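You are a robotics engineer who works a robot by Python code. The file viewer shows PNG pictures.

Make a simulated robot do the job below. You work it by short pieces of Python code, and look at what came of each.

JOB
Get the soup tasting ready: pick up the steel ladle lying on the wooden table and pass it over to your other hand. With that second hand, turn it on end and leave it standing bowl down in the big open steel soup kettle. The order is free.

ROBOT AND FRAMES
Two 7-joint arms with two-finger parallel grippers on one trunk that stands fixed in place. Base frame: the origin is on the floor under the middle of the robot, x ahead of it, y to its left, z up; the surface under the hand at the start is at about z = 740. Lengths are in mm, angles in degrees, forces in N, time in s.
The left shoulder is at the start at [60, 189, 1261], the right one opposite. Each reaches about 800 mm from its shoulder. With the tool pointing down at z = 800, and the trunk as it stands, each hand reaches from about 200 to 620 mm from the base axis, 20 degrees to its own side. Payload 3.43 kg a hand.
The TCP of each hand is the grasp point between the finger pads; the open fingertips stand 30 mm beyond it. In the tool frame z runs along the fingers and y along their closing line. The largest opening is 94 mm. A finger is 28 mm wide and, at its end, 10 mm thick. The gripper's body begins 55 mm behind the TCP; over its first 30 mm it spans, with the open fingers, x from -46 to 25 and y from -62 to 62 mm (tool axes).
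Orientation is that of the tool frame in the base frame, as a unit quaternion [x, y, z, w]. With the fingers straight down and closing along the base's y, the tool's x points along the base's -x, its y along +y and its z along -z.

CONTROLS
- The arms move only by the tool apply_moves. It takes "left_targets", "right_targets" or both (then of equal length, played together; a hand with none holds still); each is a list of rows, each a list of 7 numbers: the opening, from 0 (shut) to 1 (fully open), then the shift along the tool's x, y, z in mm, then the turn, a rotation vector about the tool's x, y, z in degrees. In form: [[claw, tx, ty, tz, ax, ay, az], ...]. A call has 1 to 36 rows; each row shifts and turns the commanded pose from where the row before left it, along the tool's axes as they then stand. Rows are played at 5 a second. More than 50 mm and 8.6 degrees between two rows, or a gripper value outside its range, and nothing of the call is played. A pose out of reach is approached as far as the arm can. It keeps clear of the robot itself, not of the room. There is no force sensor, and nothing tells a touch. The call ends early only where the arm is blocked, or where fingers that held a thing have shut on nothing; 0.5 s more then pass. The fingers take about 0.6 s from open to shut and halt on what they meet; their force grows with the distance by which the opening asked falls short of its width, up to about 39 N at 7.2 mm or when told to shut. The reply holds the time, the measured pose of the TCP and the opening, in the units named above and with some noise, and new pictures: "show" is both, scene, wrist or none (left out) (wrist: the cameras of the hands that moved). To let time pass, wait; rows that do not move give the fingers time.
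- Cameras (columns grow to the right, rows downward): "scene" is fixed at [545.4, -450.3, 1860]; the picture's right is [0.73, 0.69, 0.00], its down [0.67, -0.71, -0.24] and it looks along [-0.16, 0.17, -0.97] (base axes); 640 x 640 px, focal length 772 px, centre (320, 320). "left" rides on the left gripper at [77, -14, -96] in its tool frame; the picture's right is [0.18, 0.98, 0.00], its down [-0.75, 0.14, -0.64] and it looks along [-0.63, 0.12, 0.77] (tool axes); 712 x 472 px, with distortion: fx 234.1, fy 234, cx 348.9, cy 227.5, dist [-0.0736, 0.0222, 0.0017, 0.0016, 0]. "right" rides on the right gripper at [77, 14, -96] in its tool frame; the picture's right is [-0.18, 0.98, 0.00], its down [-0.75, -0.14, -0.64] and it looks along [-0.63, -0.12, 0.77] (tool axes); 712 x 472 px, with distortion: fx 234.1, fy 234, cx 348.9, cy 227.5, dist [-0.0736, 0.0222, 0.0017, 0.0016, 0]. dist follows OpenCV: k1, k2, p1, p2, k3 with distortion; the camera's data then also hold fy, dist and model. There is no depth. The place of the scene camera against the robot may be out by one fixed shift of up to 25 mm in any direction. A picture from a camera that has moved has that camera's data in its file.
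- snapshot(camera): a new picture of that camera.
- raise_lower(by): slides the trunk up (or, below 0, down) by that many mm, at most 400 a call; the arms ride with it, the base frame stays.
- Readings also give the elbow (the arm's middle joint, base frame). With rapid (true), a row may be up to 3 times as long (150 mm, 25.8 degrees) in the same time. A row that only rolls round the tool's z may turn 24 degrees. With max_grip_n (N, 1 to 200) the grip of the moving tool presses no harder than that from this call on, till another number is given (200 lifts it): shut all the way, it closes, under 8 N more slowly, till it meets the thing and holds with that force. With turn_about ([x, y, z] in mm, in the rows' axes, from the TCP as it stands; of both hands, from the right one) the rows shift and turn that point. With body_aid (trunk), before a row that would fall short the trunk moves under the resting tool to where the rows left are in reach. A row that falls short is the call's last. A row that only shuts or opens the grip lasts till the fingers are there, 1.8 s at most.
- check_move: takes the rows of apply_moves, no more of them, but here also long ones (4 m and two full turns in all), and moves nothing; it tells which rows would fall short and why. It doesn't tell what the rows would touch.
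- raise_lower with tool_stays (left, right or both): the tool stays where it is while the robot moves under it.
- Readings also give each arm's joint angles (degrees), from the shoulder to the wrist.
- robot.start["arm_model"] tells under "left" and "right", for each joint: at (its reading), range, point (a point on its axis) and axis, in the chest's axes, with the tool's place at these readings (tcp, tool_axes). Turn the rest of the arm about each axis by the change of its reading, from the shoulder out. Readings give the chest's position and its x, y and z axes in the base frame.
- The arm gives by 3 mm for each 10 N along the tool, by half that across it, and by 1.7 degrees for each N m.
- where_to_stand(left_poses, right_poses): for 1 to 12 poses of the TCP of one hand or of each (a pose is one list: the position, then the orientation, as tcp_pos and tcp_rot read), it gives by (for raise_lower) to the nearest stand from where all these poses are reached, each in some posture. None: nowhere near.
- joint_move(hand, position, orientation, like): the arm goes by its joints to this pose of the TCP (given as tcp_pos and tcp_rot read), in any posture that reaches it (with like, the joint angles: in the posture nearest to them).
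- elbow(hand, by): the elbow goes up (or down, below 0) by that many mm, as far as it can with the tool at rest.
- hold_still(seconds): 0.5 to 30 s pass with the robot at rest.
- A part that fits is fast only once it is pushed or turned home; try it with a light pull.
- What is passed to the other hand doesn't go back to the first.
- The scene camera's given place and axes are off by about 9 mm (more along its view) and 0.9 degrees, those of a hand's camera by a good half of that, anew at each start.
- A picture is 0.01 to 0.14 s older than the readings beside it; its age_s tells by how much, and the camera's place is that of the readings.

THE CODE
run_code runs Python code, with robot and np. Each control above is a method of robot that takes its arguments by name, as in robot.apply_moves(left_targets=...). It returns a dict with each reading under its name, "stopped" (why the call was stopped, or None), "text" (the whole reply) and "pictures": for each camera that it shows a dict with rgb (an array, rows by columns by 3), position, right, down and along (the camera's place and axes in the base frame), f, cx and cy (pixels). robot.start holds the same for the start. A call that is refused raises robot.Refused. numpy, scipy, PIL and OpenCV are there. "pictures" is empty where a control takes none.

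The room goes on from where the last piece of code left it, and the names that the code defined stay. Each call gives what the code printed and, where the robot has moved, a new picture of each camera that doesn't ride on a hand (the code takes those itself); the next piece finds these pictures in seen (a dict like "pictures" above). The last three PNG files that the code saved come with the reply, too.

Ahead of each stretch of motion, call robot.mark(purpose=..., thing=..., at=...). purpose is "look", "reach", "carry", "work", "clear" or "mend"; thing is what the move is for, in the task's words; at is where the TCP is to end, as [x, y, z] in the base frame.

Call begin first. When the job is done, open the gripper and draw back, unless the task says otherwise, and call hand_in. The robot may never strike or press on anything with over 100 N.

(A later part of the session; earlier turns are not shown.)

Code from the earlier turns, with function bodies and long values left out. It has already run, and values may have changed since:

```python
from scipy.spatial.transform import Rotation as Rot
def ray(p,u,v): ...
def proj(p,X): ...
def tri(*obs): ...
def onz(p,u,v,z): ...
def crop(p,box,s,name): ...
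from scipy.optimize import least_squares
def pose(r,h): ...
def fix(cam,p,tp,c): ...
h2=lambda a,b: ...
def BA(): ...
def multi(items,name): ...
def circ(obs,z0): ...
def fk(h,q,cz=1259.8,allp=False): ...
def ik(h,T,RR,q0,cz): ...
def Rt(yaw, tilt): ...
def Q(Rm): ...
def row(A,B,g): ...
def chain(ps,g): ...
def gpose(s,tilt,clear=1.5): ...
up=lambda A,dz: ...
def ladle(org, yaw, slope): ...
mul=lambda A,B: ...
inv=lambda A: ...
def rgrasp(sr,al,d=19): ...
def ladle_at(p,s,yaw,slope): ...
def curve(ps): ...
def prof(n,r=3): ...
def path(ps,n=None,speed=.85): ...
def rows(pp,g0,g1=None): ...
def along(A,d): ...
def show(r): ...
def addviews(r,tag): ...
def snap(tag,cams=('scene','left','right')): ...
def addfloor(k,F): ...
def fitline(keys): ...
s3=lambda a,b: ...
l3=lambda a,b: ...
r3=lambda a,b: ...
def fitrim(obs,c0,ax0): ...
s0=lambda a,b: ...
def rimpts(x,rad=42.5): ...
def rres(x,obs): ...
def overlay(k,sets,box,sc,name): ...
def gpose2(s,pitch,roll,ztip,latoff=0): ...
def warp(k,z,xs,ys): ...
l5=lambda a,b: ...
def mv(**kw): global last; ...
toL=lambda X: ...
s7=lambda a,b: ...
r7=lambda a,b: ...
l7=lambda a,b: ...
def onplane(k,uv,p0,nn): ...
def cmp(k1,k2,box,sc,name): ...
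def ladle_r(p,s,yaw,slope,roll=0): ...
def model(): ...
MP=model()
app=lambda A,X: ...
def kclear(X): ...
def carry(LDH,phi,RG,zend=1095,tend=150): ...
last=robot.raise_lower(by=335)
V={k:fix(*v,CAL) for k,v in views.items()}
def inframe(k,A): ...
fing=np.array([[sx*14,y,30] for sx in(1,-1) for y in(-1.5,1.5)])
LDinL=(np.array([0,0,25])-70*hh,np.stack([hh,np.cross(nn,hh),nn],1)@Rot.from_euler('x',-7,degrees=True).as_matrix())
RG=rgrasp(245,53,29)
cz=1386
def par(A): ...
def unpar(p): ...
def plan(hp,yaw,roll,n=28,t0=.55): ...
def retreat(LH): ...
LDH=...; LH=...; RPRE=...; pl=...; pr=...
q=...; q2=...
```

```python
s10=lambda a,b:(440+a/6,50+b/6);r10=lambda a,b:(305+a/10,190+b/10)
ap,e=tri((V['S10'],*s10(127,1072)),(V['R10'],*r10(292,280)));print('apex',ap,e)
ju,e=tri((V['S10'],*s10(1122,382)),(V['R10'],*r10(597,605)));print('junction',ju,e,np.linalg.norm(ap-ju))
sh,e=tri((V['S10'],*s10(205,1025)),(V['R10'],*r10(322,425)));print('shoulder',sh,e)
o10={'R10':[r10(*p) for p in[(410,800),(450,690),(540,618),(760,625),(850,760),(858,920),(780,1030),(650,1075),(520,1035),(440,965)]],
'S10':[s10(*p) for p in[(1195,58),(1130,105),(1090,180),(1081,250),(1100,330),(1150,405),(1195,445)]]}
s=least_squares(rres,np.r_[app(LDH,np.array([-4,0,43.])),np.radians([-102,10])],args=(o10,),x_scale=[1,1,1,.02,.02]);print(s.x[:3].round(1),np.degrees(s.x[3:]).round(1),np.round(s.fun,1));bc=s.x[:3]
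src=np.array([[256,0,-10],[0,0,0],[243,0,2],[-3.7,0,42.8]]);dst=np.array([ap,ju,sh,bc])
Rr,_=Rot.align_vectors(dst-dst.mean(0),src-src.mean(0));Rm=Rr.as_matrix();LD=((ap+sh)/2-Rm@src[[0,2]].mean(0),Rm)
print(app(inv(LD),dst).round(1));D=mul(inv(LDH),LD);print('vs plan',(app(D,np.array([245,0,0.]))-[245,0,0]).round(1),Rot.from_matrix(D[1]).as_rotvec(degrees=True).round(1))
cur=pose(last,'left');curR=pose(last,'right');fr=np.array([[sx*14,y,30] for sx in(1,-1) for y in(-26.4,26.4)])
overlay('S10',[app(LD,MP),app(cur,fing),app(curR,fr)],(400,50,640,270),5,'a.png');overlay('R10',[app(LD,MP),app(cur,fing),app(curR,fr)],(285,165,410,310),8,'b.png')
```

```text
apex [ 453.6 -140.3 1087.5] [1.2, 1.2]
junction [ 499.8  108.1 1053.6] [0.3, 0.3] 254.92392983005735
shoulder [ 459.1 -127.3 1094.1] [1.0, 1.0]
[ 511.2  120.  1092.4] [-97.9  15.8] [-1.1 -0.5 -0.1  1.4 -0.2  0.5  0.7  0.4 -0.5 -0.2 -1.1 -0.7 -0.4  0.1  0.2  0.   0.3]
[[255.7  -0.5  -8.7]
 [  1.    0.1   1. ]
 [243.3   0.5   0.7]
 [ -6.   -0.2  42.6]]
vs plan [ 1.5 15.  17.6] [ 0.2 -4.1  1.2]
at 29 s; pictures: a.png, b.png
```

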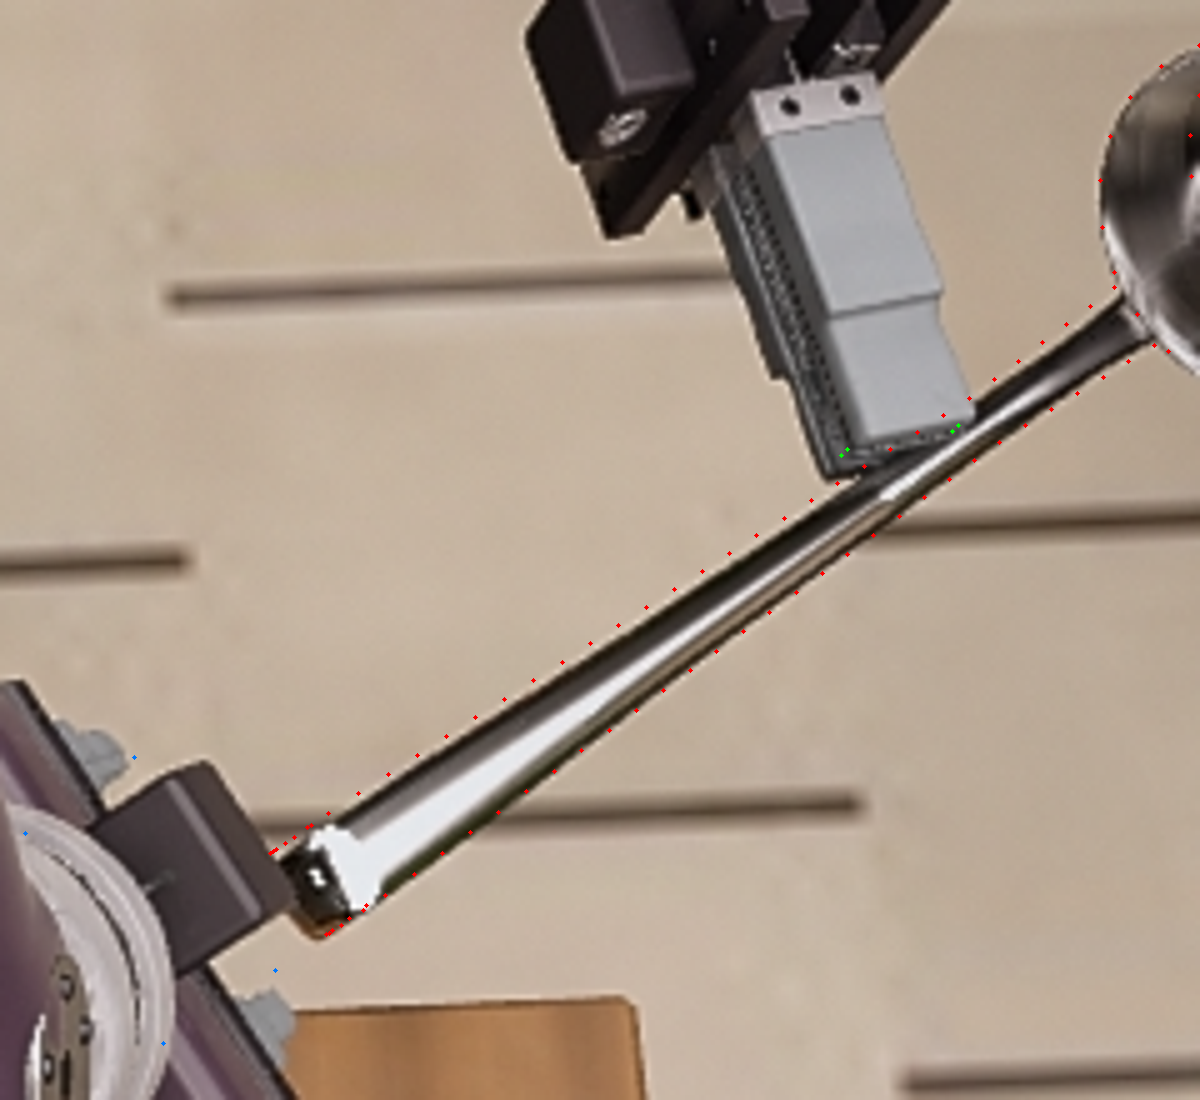

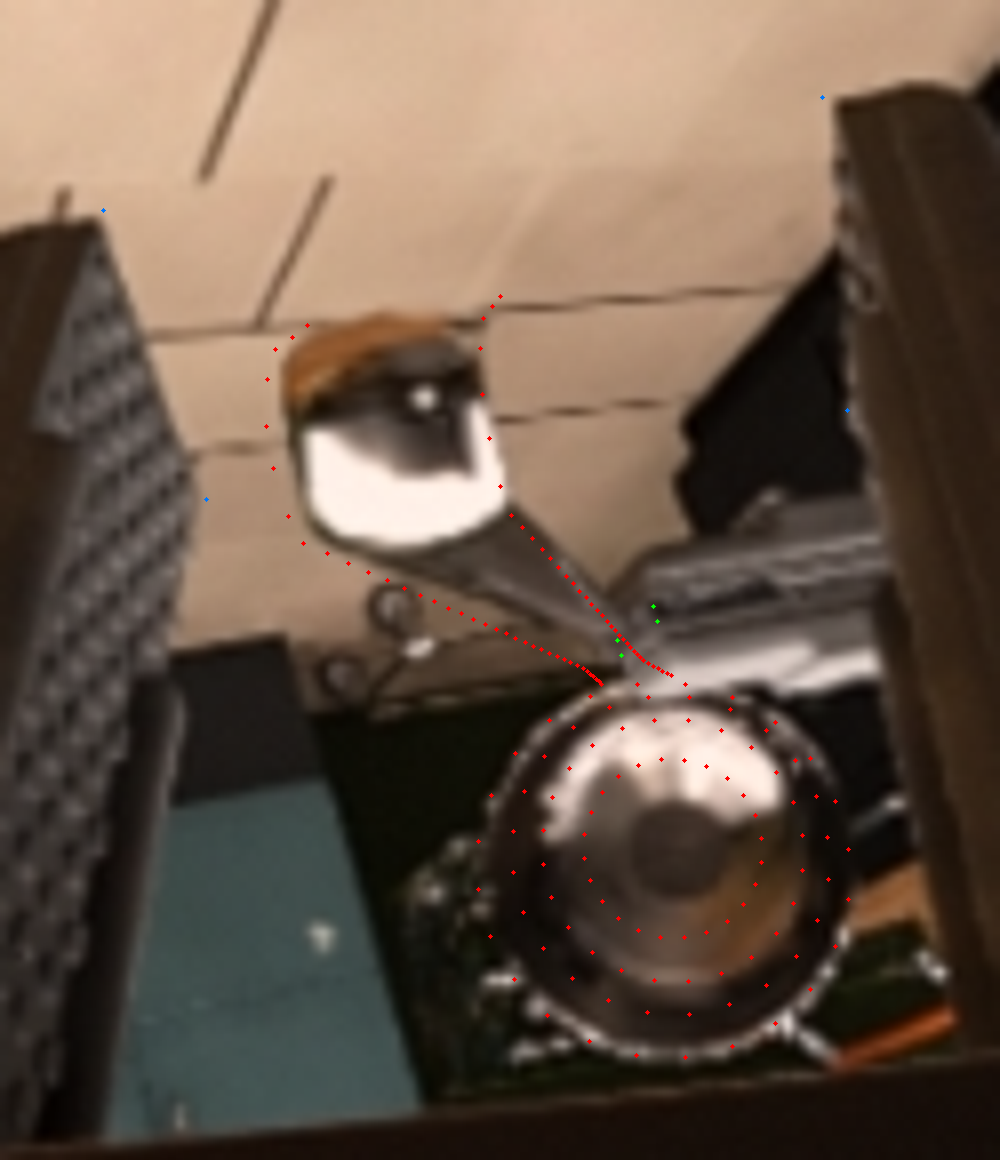

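```python
LD=(LD[0]-0.6*LD[1][:,1],LD[1]);RG=rgrasp(249,49,27);RH=mul(LD,RG)
rr=rows(path([curR,RH],7),.55,.45)
c=robot.check_move(right_targets=rr+chain(carry(LD,-108,RG),0));print(c['text'])
if c['text'].startswith('every'):
    robot.mark(purpose='reach',thing='steel ladle',at=[float(v) for v in RH[0].round()])
    r=mv(right_targets=rr);print(RH[0]);rs=snap('11')
    curR=pose(last,'right');w=last['right_gripper_width']/2;fr=np.array([[sx*14,y,z] for sx in(1,-1) for y in(-w,w) for z in(30,20,10,0)]);fc=fr*[1,9.7/w,1]
    overlay('R11',[app(LD,MP),app(curR,fc),app(curR,fr)],(285,165,415,300),8,'b.png');overlay('S11',[app(LD,MP)],(400,50,640,270),5,'a.png')
```

```text
every row is in reach
stopped None
time_s 31.1
left_tcp_pos [454.7, 58.7, 1063.4]
left_tcp_rot [0.612, 0.396, 0.291, 0.619]
left_gripper_width 2.9
left_joint angles [-5.5, 60.4, 63.8, 69.3, -26.7, -98.6, -88.4]
left_elbow [308.9, 165.6, 1348.1]
right_tcp_pos [457.4, -135.5, 1097.9]
right_tcp_rot [-0.58, 0.762, 0.255, 0.133]
right_gripper_width 41.9
right_joint angles [7.9, 40.5, 41.2, 71.7, 45.3, 47.6, -119.9]
right_elbow [322.3, -225.5, 1494.9]
right joints allow a turn about the tool's z of [300.0, -60.0]
trunk travel left (down, up) [-959.0, 31.0]
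chest position [3.0, 1.0, 1386.4]
[ 457.10846591 -134.33181309 1097.19505724]
at 31 s; pictures: scene, right.png, b.png, a.png
```

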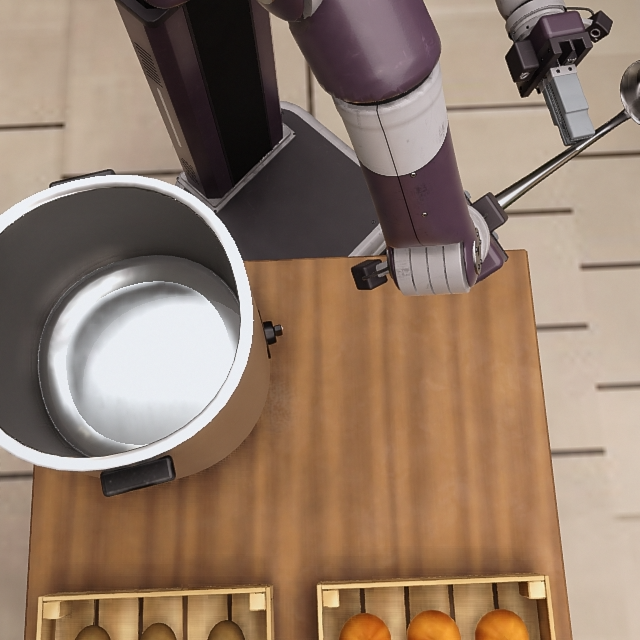

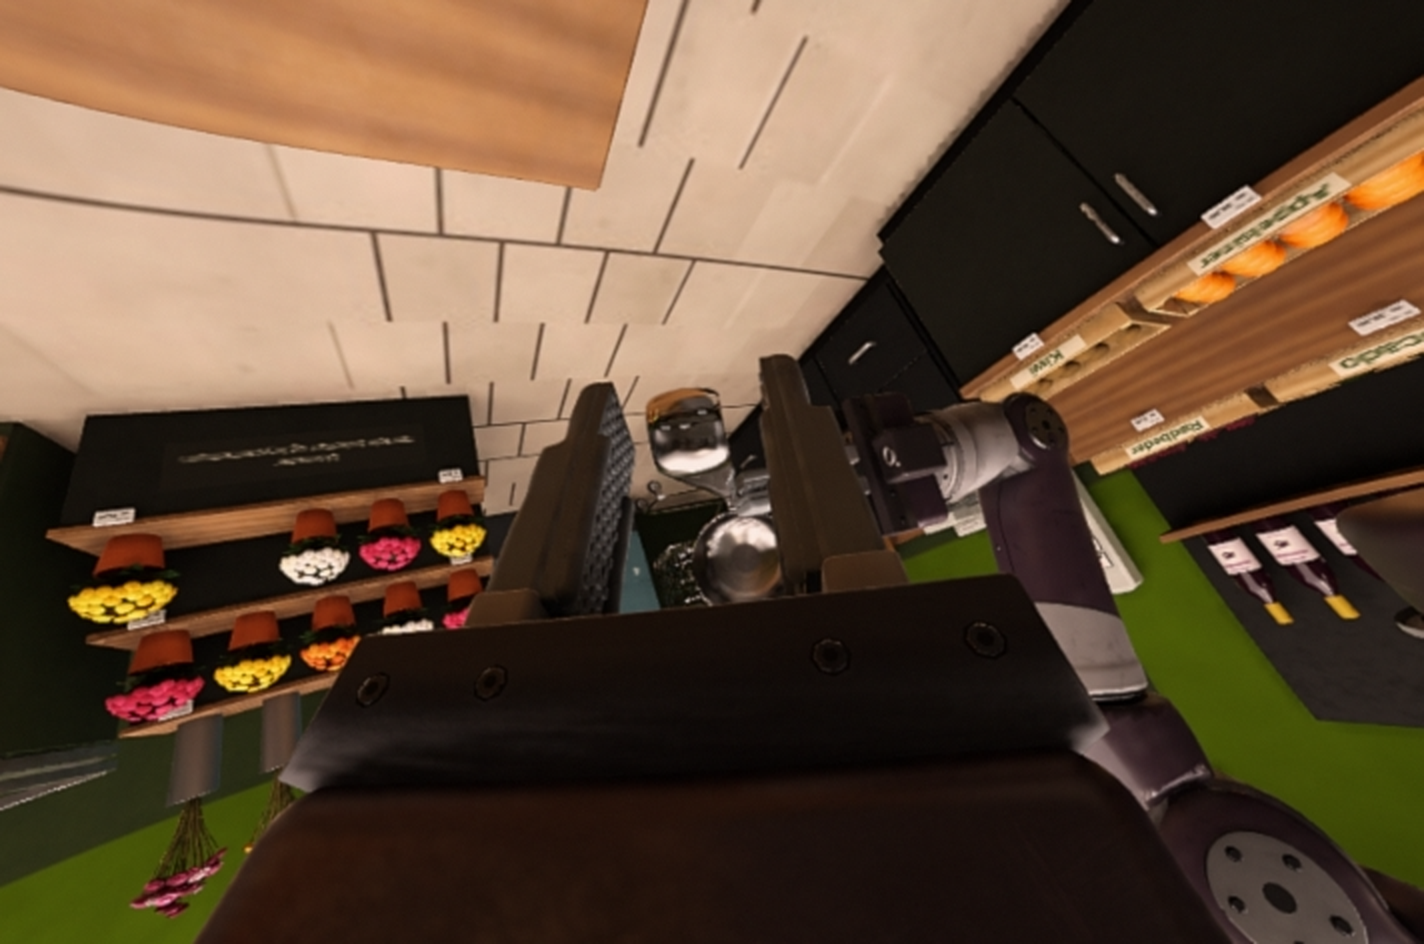

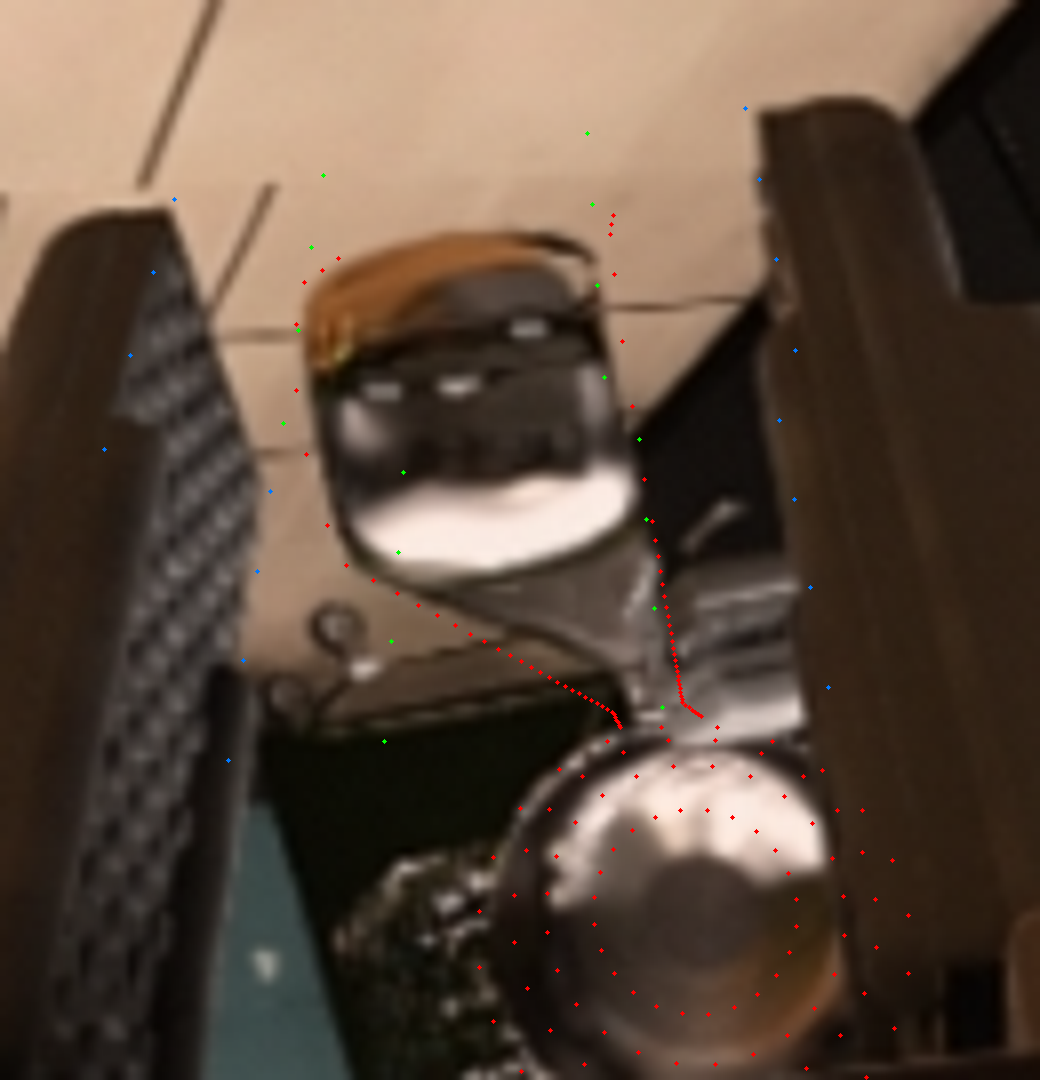

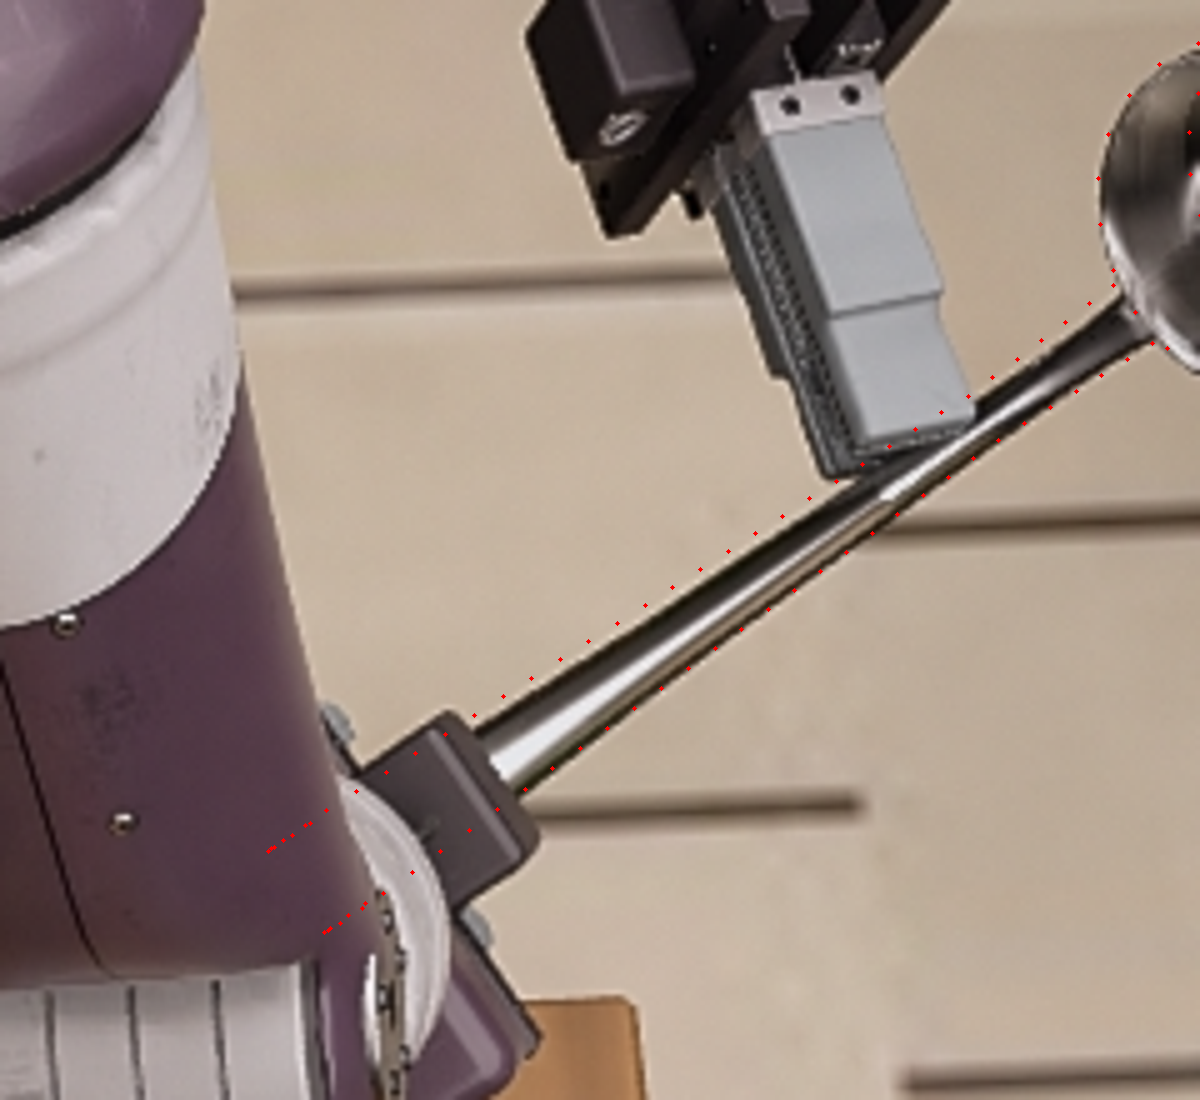

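```python
robot.mark(purpose='reach',thing='steel ladle',at=[float(v) for v in RH[0].round()])
r=mv(right_targets=[[0,0,0,0,0,0,0]]*2);rs=snap('12')
cur=pose(last,'left');ks=retreat(cur)
lr=[[.3,0,0,0,0,0,0]]+rows(path(ks),.3,.45)
c=robot.check_move(left_targets=lr);print(c['text'],[k[0].round() for k in ks])
# clearance of left fingertips to the ladle on the way out
print([round(min(np.linalg.norm(app(LD,MP)-p,axis=1).min() for p in app(A,np.array([[x_,y_,30] for x_ in(-14,0,14) for y_ in(-14,14,24)]))),1) for A in path(ks)])
if 15<r['right_gripper_width']<23 and c['text'].startswith('every'):
    robot.mark(purpose='clear',thing='steel ladle',at=[float(v) for v in ks[-1][0].round()])
    r=mv(left_targets=lr);rs=snap('13')
```

```text
stopped None
time_s 31.9
left_tcp_pos [454.7, 58.5, 1063.4]
left_tcp_rot [0.612, 0.396, 0.291, 0.619]
left_gripper_width 2.9
left_joint angles [-5.5, 60.4, 63.8, 69.4, -26.7, -98.5, -88.5]
left_elbow [308.9, 165.6, 1348.1]
right_tcp_pos [457.1, -136.0, 1097.9]
right_tcp_rot [-0.58, 0.763, 0.255, 0.133]
right_gripper_width 19.6
right_joint angles [8.0, 40.5, 41.2, 71.7, 45.3, 47.6, -119.8]
right_elbow [321.7, -224.7, 1496.5]
right joints allow a turn about the tool's z of [300.0, -60.0]
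trunk travel left (down, up) [-959.0, 31.0]
chest position [3.0, 0.9, 1386.4]
every row is in reach [array([ 455.,   58., 1063.]), array([ 433.,   72., 1065.]), array([445., 169., 989.])]
[np.float64(9.8), np.float64(12.1), np.float64(23.5), np.float64(37.0), np.float64(25.3), np.float64(33.0), np.float64(43.3), np.float64(52.3), np.float64(57.5)]
stopped None
time_s 34.9
left_tcp_pos [445.8, 169.3, 988.8]
left_tcp_rot [0.65, 0.542, 0.284, 0.451]
left_gripper_width 40.8
left_joint angles [10.3, 60.9, 62.4, 72.6, -25.9, -78.7, -90.0]
left_elbow [307.7, 235.7, 1348.8]
right_tcp_pos [456.9, -136.6, 1096.7]
right_tcp_rot [-0.58, 0.764, 0.25, 0.133]
right_gripper_width 19.5
right_joint angles [7.8, 40.2, 41.4, 72.0, 45.2, 47.1, -119.7]
right_elbow [321.0, -223.8, 1497.2]
left joints allow a turn about the tool's z of [80.0, -260.0]
trunk travel left (down, up) [-959.0, 31.0]
chest position [3.6, -0.5, 1388.1]
at 35 s; pictures: scene, scene.png, left.png, right.png
```

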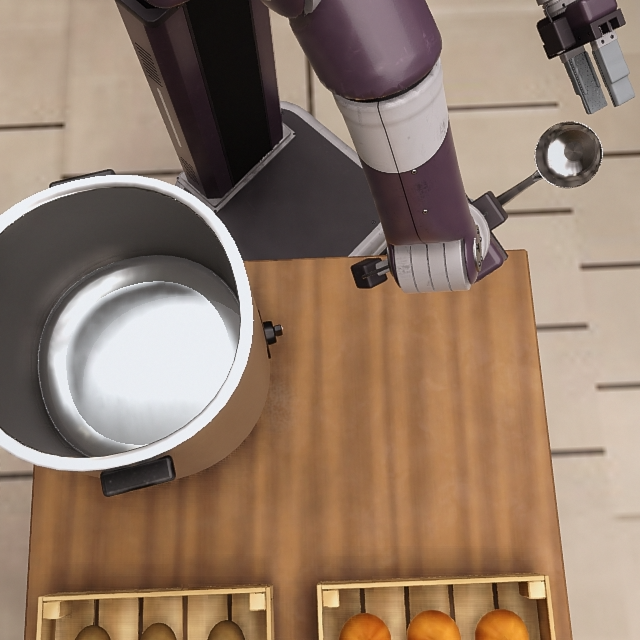

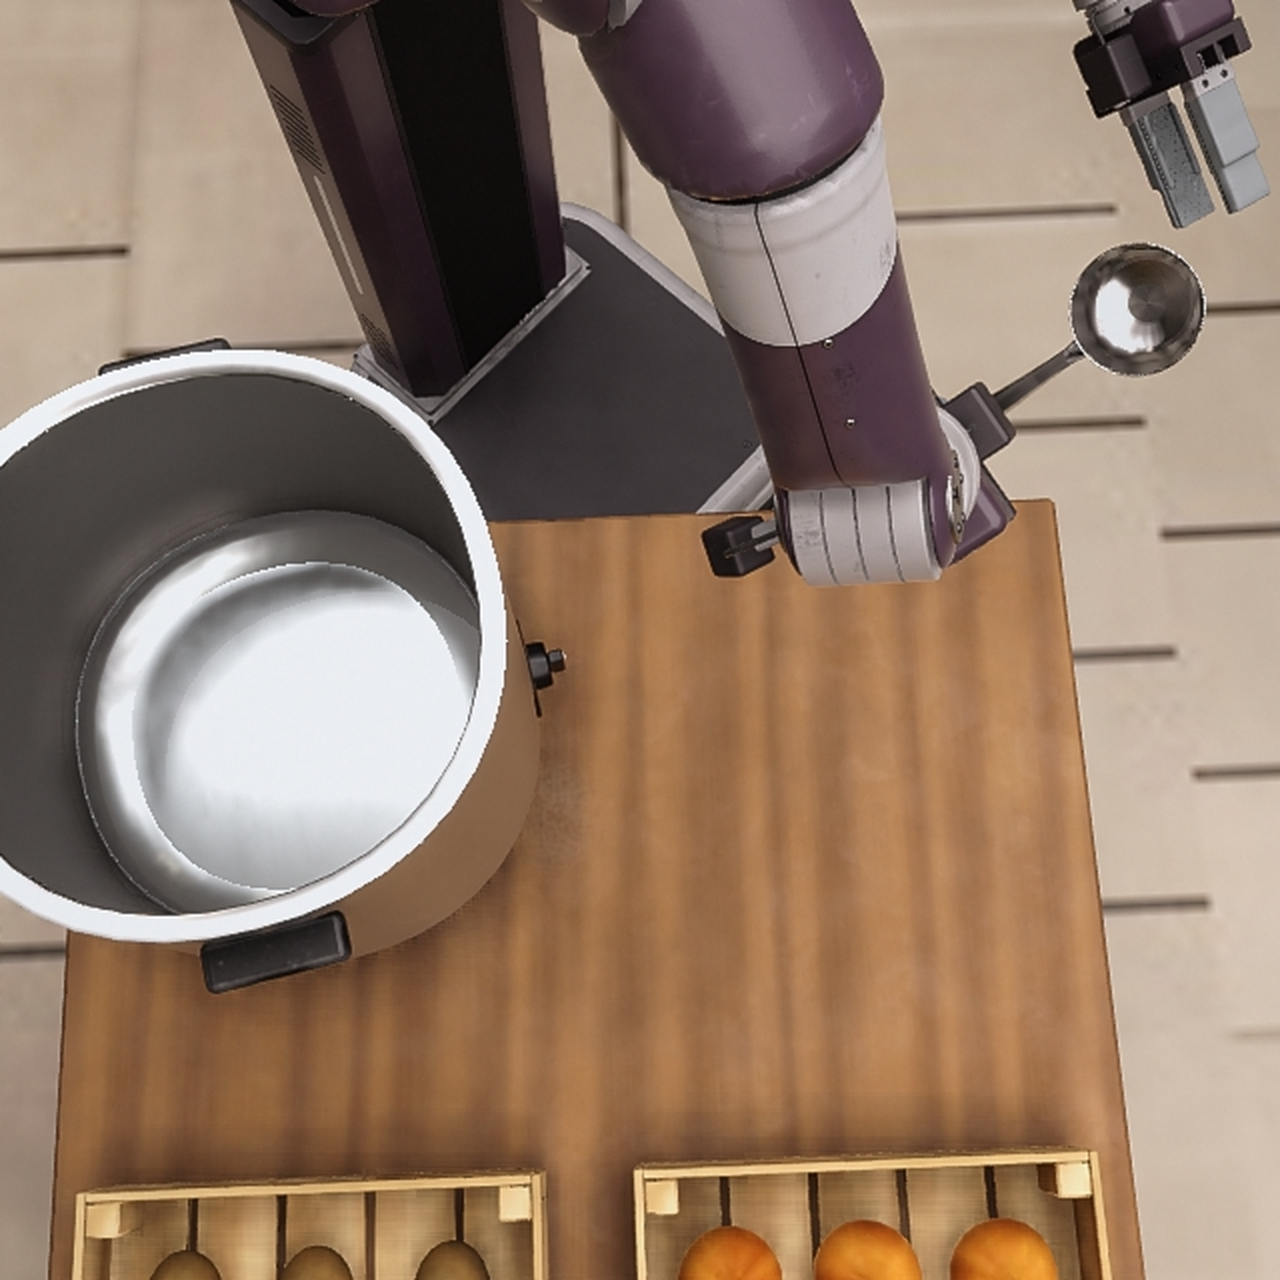

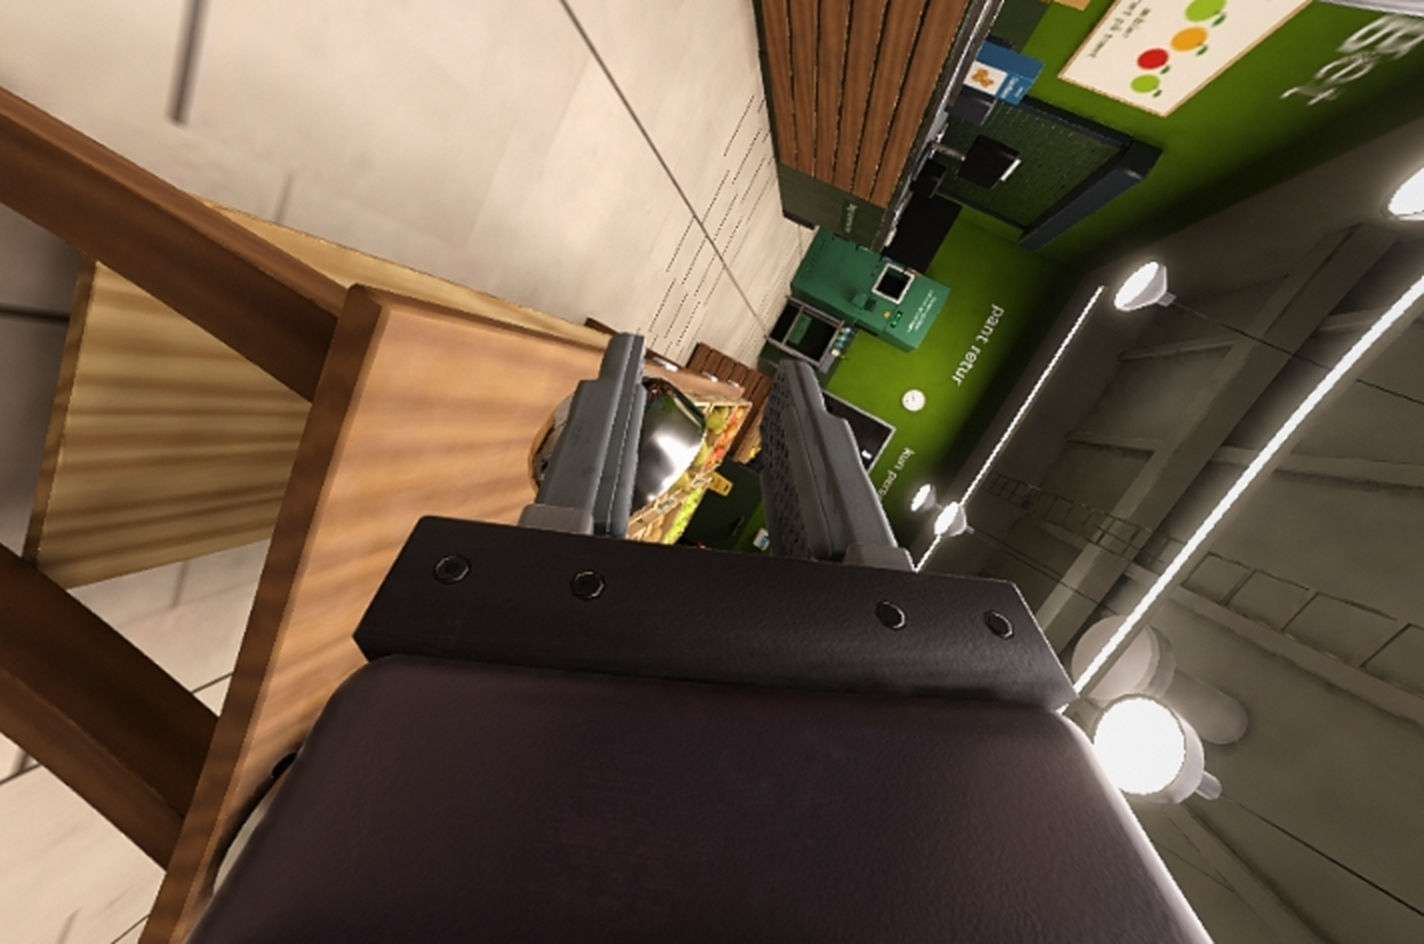

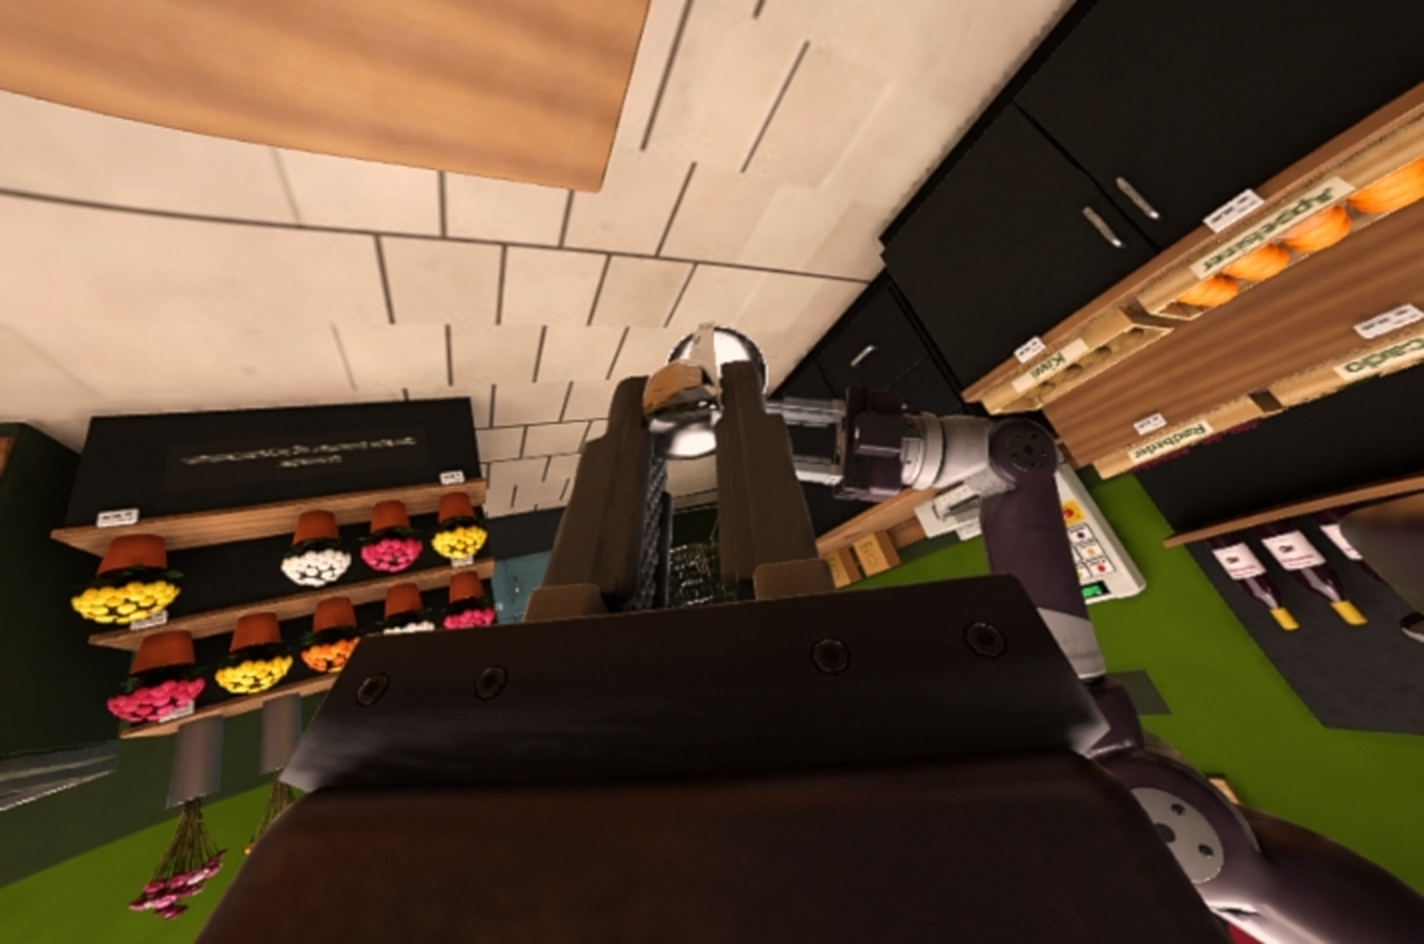

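```python
rs=snap('14');cmp('S13','S14',(480,100,640,240),5,'a.png');crop(V['R14'],(305,150,405,250),10,'b.png');crop(V['S14'],(490,110,620,215),8,'c.png')
```

```text
at 35 s; pictures: a.png, b.png, c.png
```

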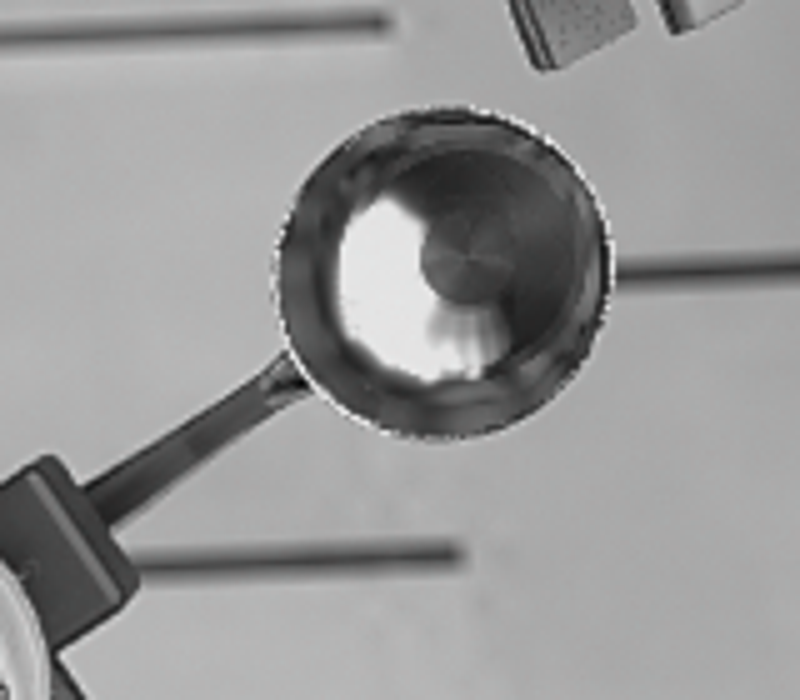

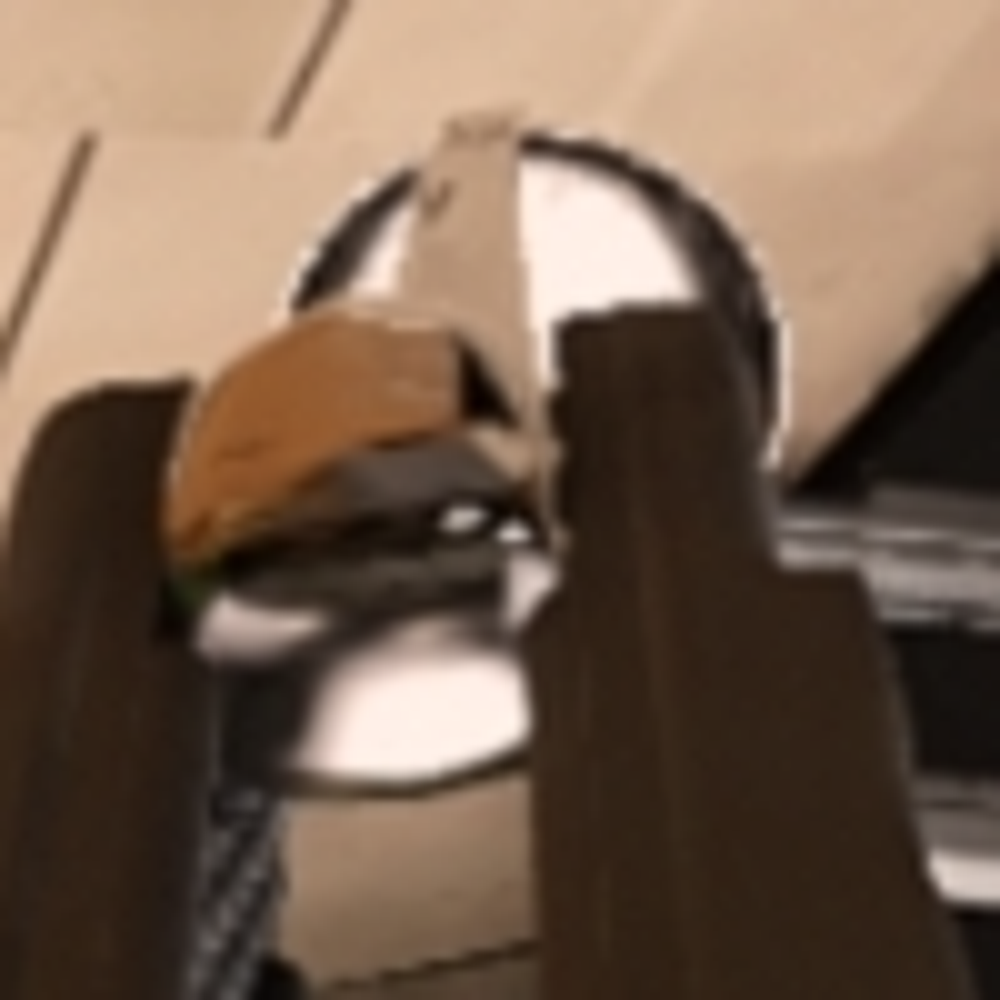

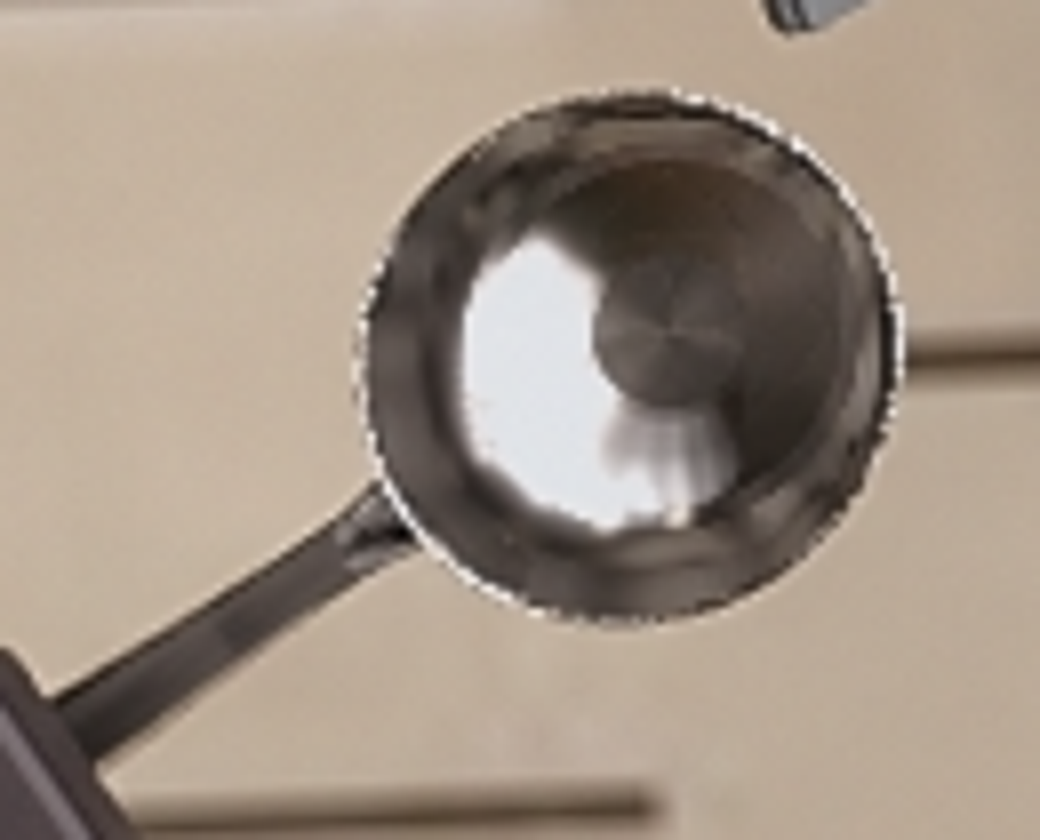

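```python
s14=lambda a,b:(490+a/8,110+b/8);r14=lambda a,b:(305+a/10,150+b/10)
o14={'S14':[s14(*p) for p in[(355,370),(395,225),(510,115),(650,88),(800,143),(885,250),(905,360),(860,505),(740,603),(620,625),(480,585),(385,485)]],
'R14':[r14(*p) for p in[(290,295),(330,228),(400,165),(560,128),(660,165),(745,250),(785,350),(775,460)]]}
s=least_squares(rres,np.r_[485,70,965,np.radians([-90,45])],args=(o14,),x_scale=[1,1,1,.02,.02]);print(s.x[:3].round(1),np.degrees(s.x[3:]).round(1),np.round(s.fun,1));bc=s.x[:3]
ju,e=tri((V['S14'],*s14(392,518)),(V['R14'],*r14(480,125)));print('junction',ju,e)
curR=pose(last,'right');piv=app(mul(curR,inv(RG)),np.array([247,0,-5.]))
src=np.array([[247,0,-5],[0,0,0],[-5,0,42.7]]);dst=np.array([piv,ju,bc])
Rr,_=Rot.align_vectors(dst-dst.mean(0),src-src.mean(0));Rm=Rr.as_matrix();LD2=(bc-Rm@src[2],Rm);print(app(inv(LD2),dst).round(1))
RG2=mul(inv(LD2),curR);print('TCP in ladle',RG2[0].round(1),RG2[1].round(3),'slope',np.degrees(np.arcsin(Rm[2,0])))
overlay('R14',[app(LD2,MP)],(305,150,405,250),10,'b.png');overlay('S14',[app(LD2,MP)],(490,110,620,215),8,'c.png');overlay('L14',[app(LD2,MP)],(250,170,400,280),8,'a.png')
KO={'rim outer':{'S':[(0,428),(100,374),(230,349),(300,356),(400,397),(470,485),(505,600),(504,690),(470,780),(400,868),(300,922),(170,942),(70,930),(0,893)],'R':[(799,20),(793,130),(770,240),(730,340),(670,440),(600,500),(400,541),(200,503),(0,425)],'R1':[(395,10),(350,100),(280,175),(150,224),(30,229)]},
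'rim inner':{'S':[(0,470),(100,405),(230,375),(300,379),(480,620),(470,720),(420,810),(340,872),(180,914),(80,902),(0,858)],'R':[(742,50),(738,170),(715,270),(680,360),(620,430),(400,520),(200,476),(0,392)]},
'floor outer':{'S':[(78,720),(100,640),(170,555),(290,511),(400,528),(460,575),(95,810),(150,890)],'R':[(222,10),(260,130),(330,230),(430,300),(540,327),(640,280),(700,170),(705,60)]},
'floor inner':{'S':[(135,730),(160,640),(220,585),(310,562),(160,820),(220,873),(280,890),(478,700),(450,630)],'R':[(305,20),(325,130),(390,220),(470,268),(545,281),(620,240),(657,130),(640,20)]}}
for n in KO:print(n,circ(KO[n],1000 if 'rim' in n else 800))
```

```text
[472.5  84.5 949.4] [-88.1  44.1] [ 0.3  0.2  0.6  0.1 -0.2 -0.1 -0.1  0.3  0.1 -0.2 -0.1  0.1 -0.5 -0.5 -0.   0.5 -0.1 -0.7 -0.6 -0.7]
junction [459.3  54.4 919.9] [0.6, 0.6]
[[250.1   0.   -5.8]
 [ -2.9  -0.   -1.5]
 [ -5.   -0.   42.7]]
TCP in ladle [257.4   0.1  -1.9] [[ 0.267  0.015 -0.963]
 [-0.001 -1.    -0.016]
 [-0.964  0.005 -0.267]] slope 42.896752106484314
rim outer (array([ 221.3, -464.2, 1038. ,  170.1]), np.float64(3.8))
rim inner (array([ 220.7, -464.3, 1033.8,  155.4]), np.float64(3.5))
floor outer (array([ 221.8, -461.8,  824.5,  147.4]), np.float64(3.6))
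floor inner (array([ 222.7, -461.5,  803.7,  117.1]), np.float64(5.8))
at 35 s; pictures: b.png, c.png, a.png
```

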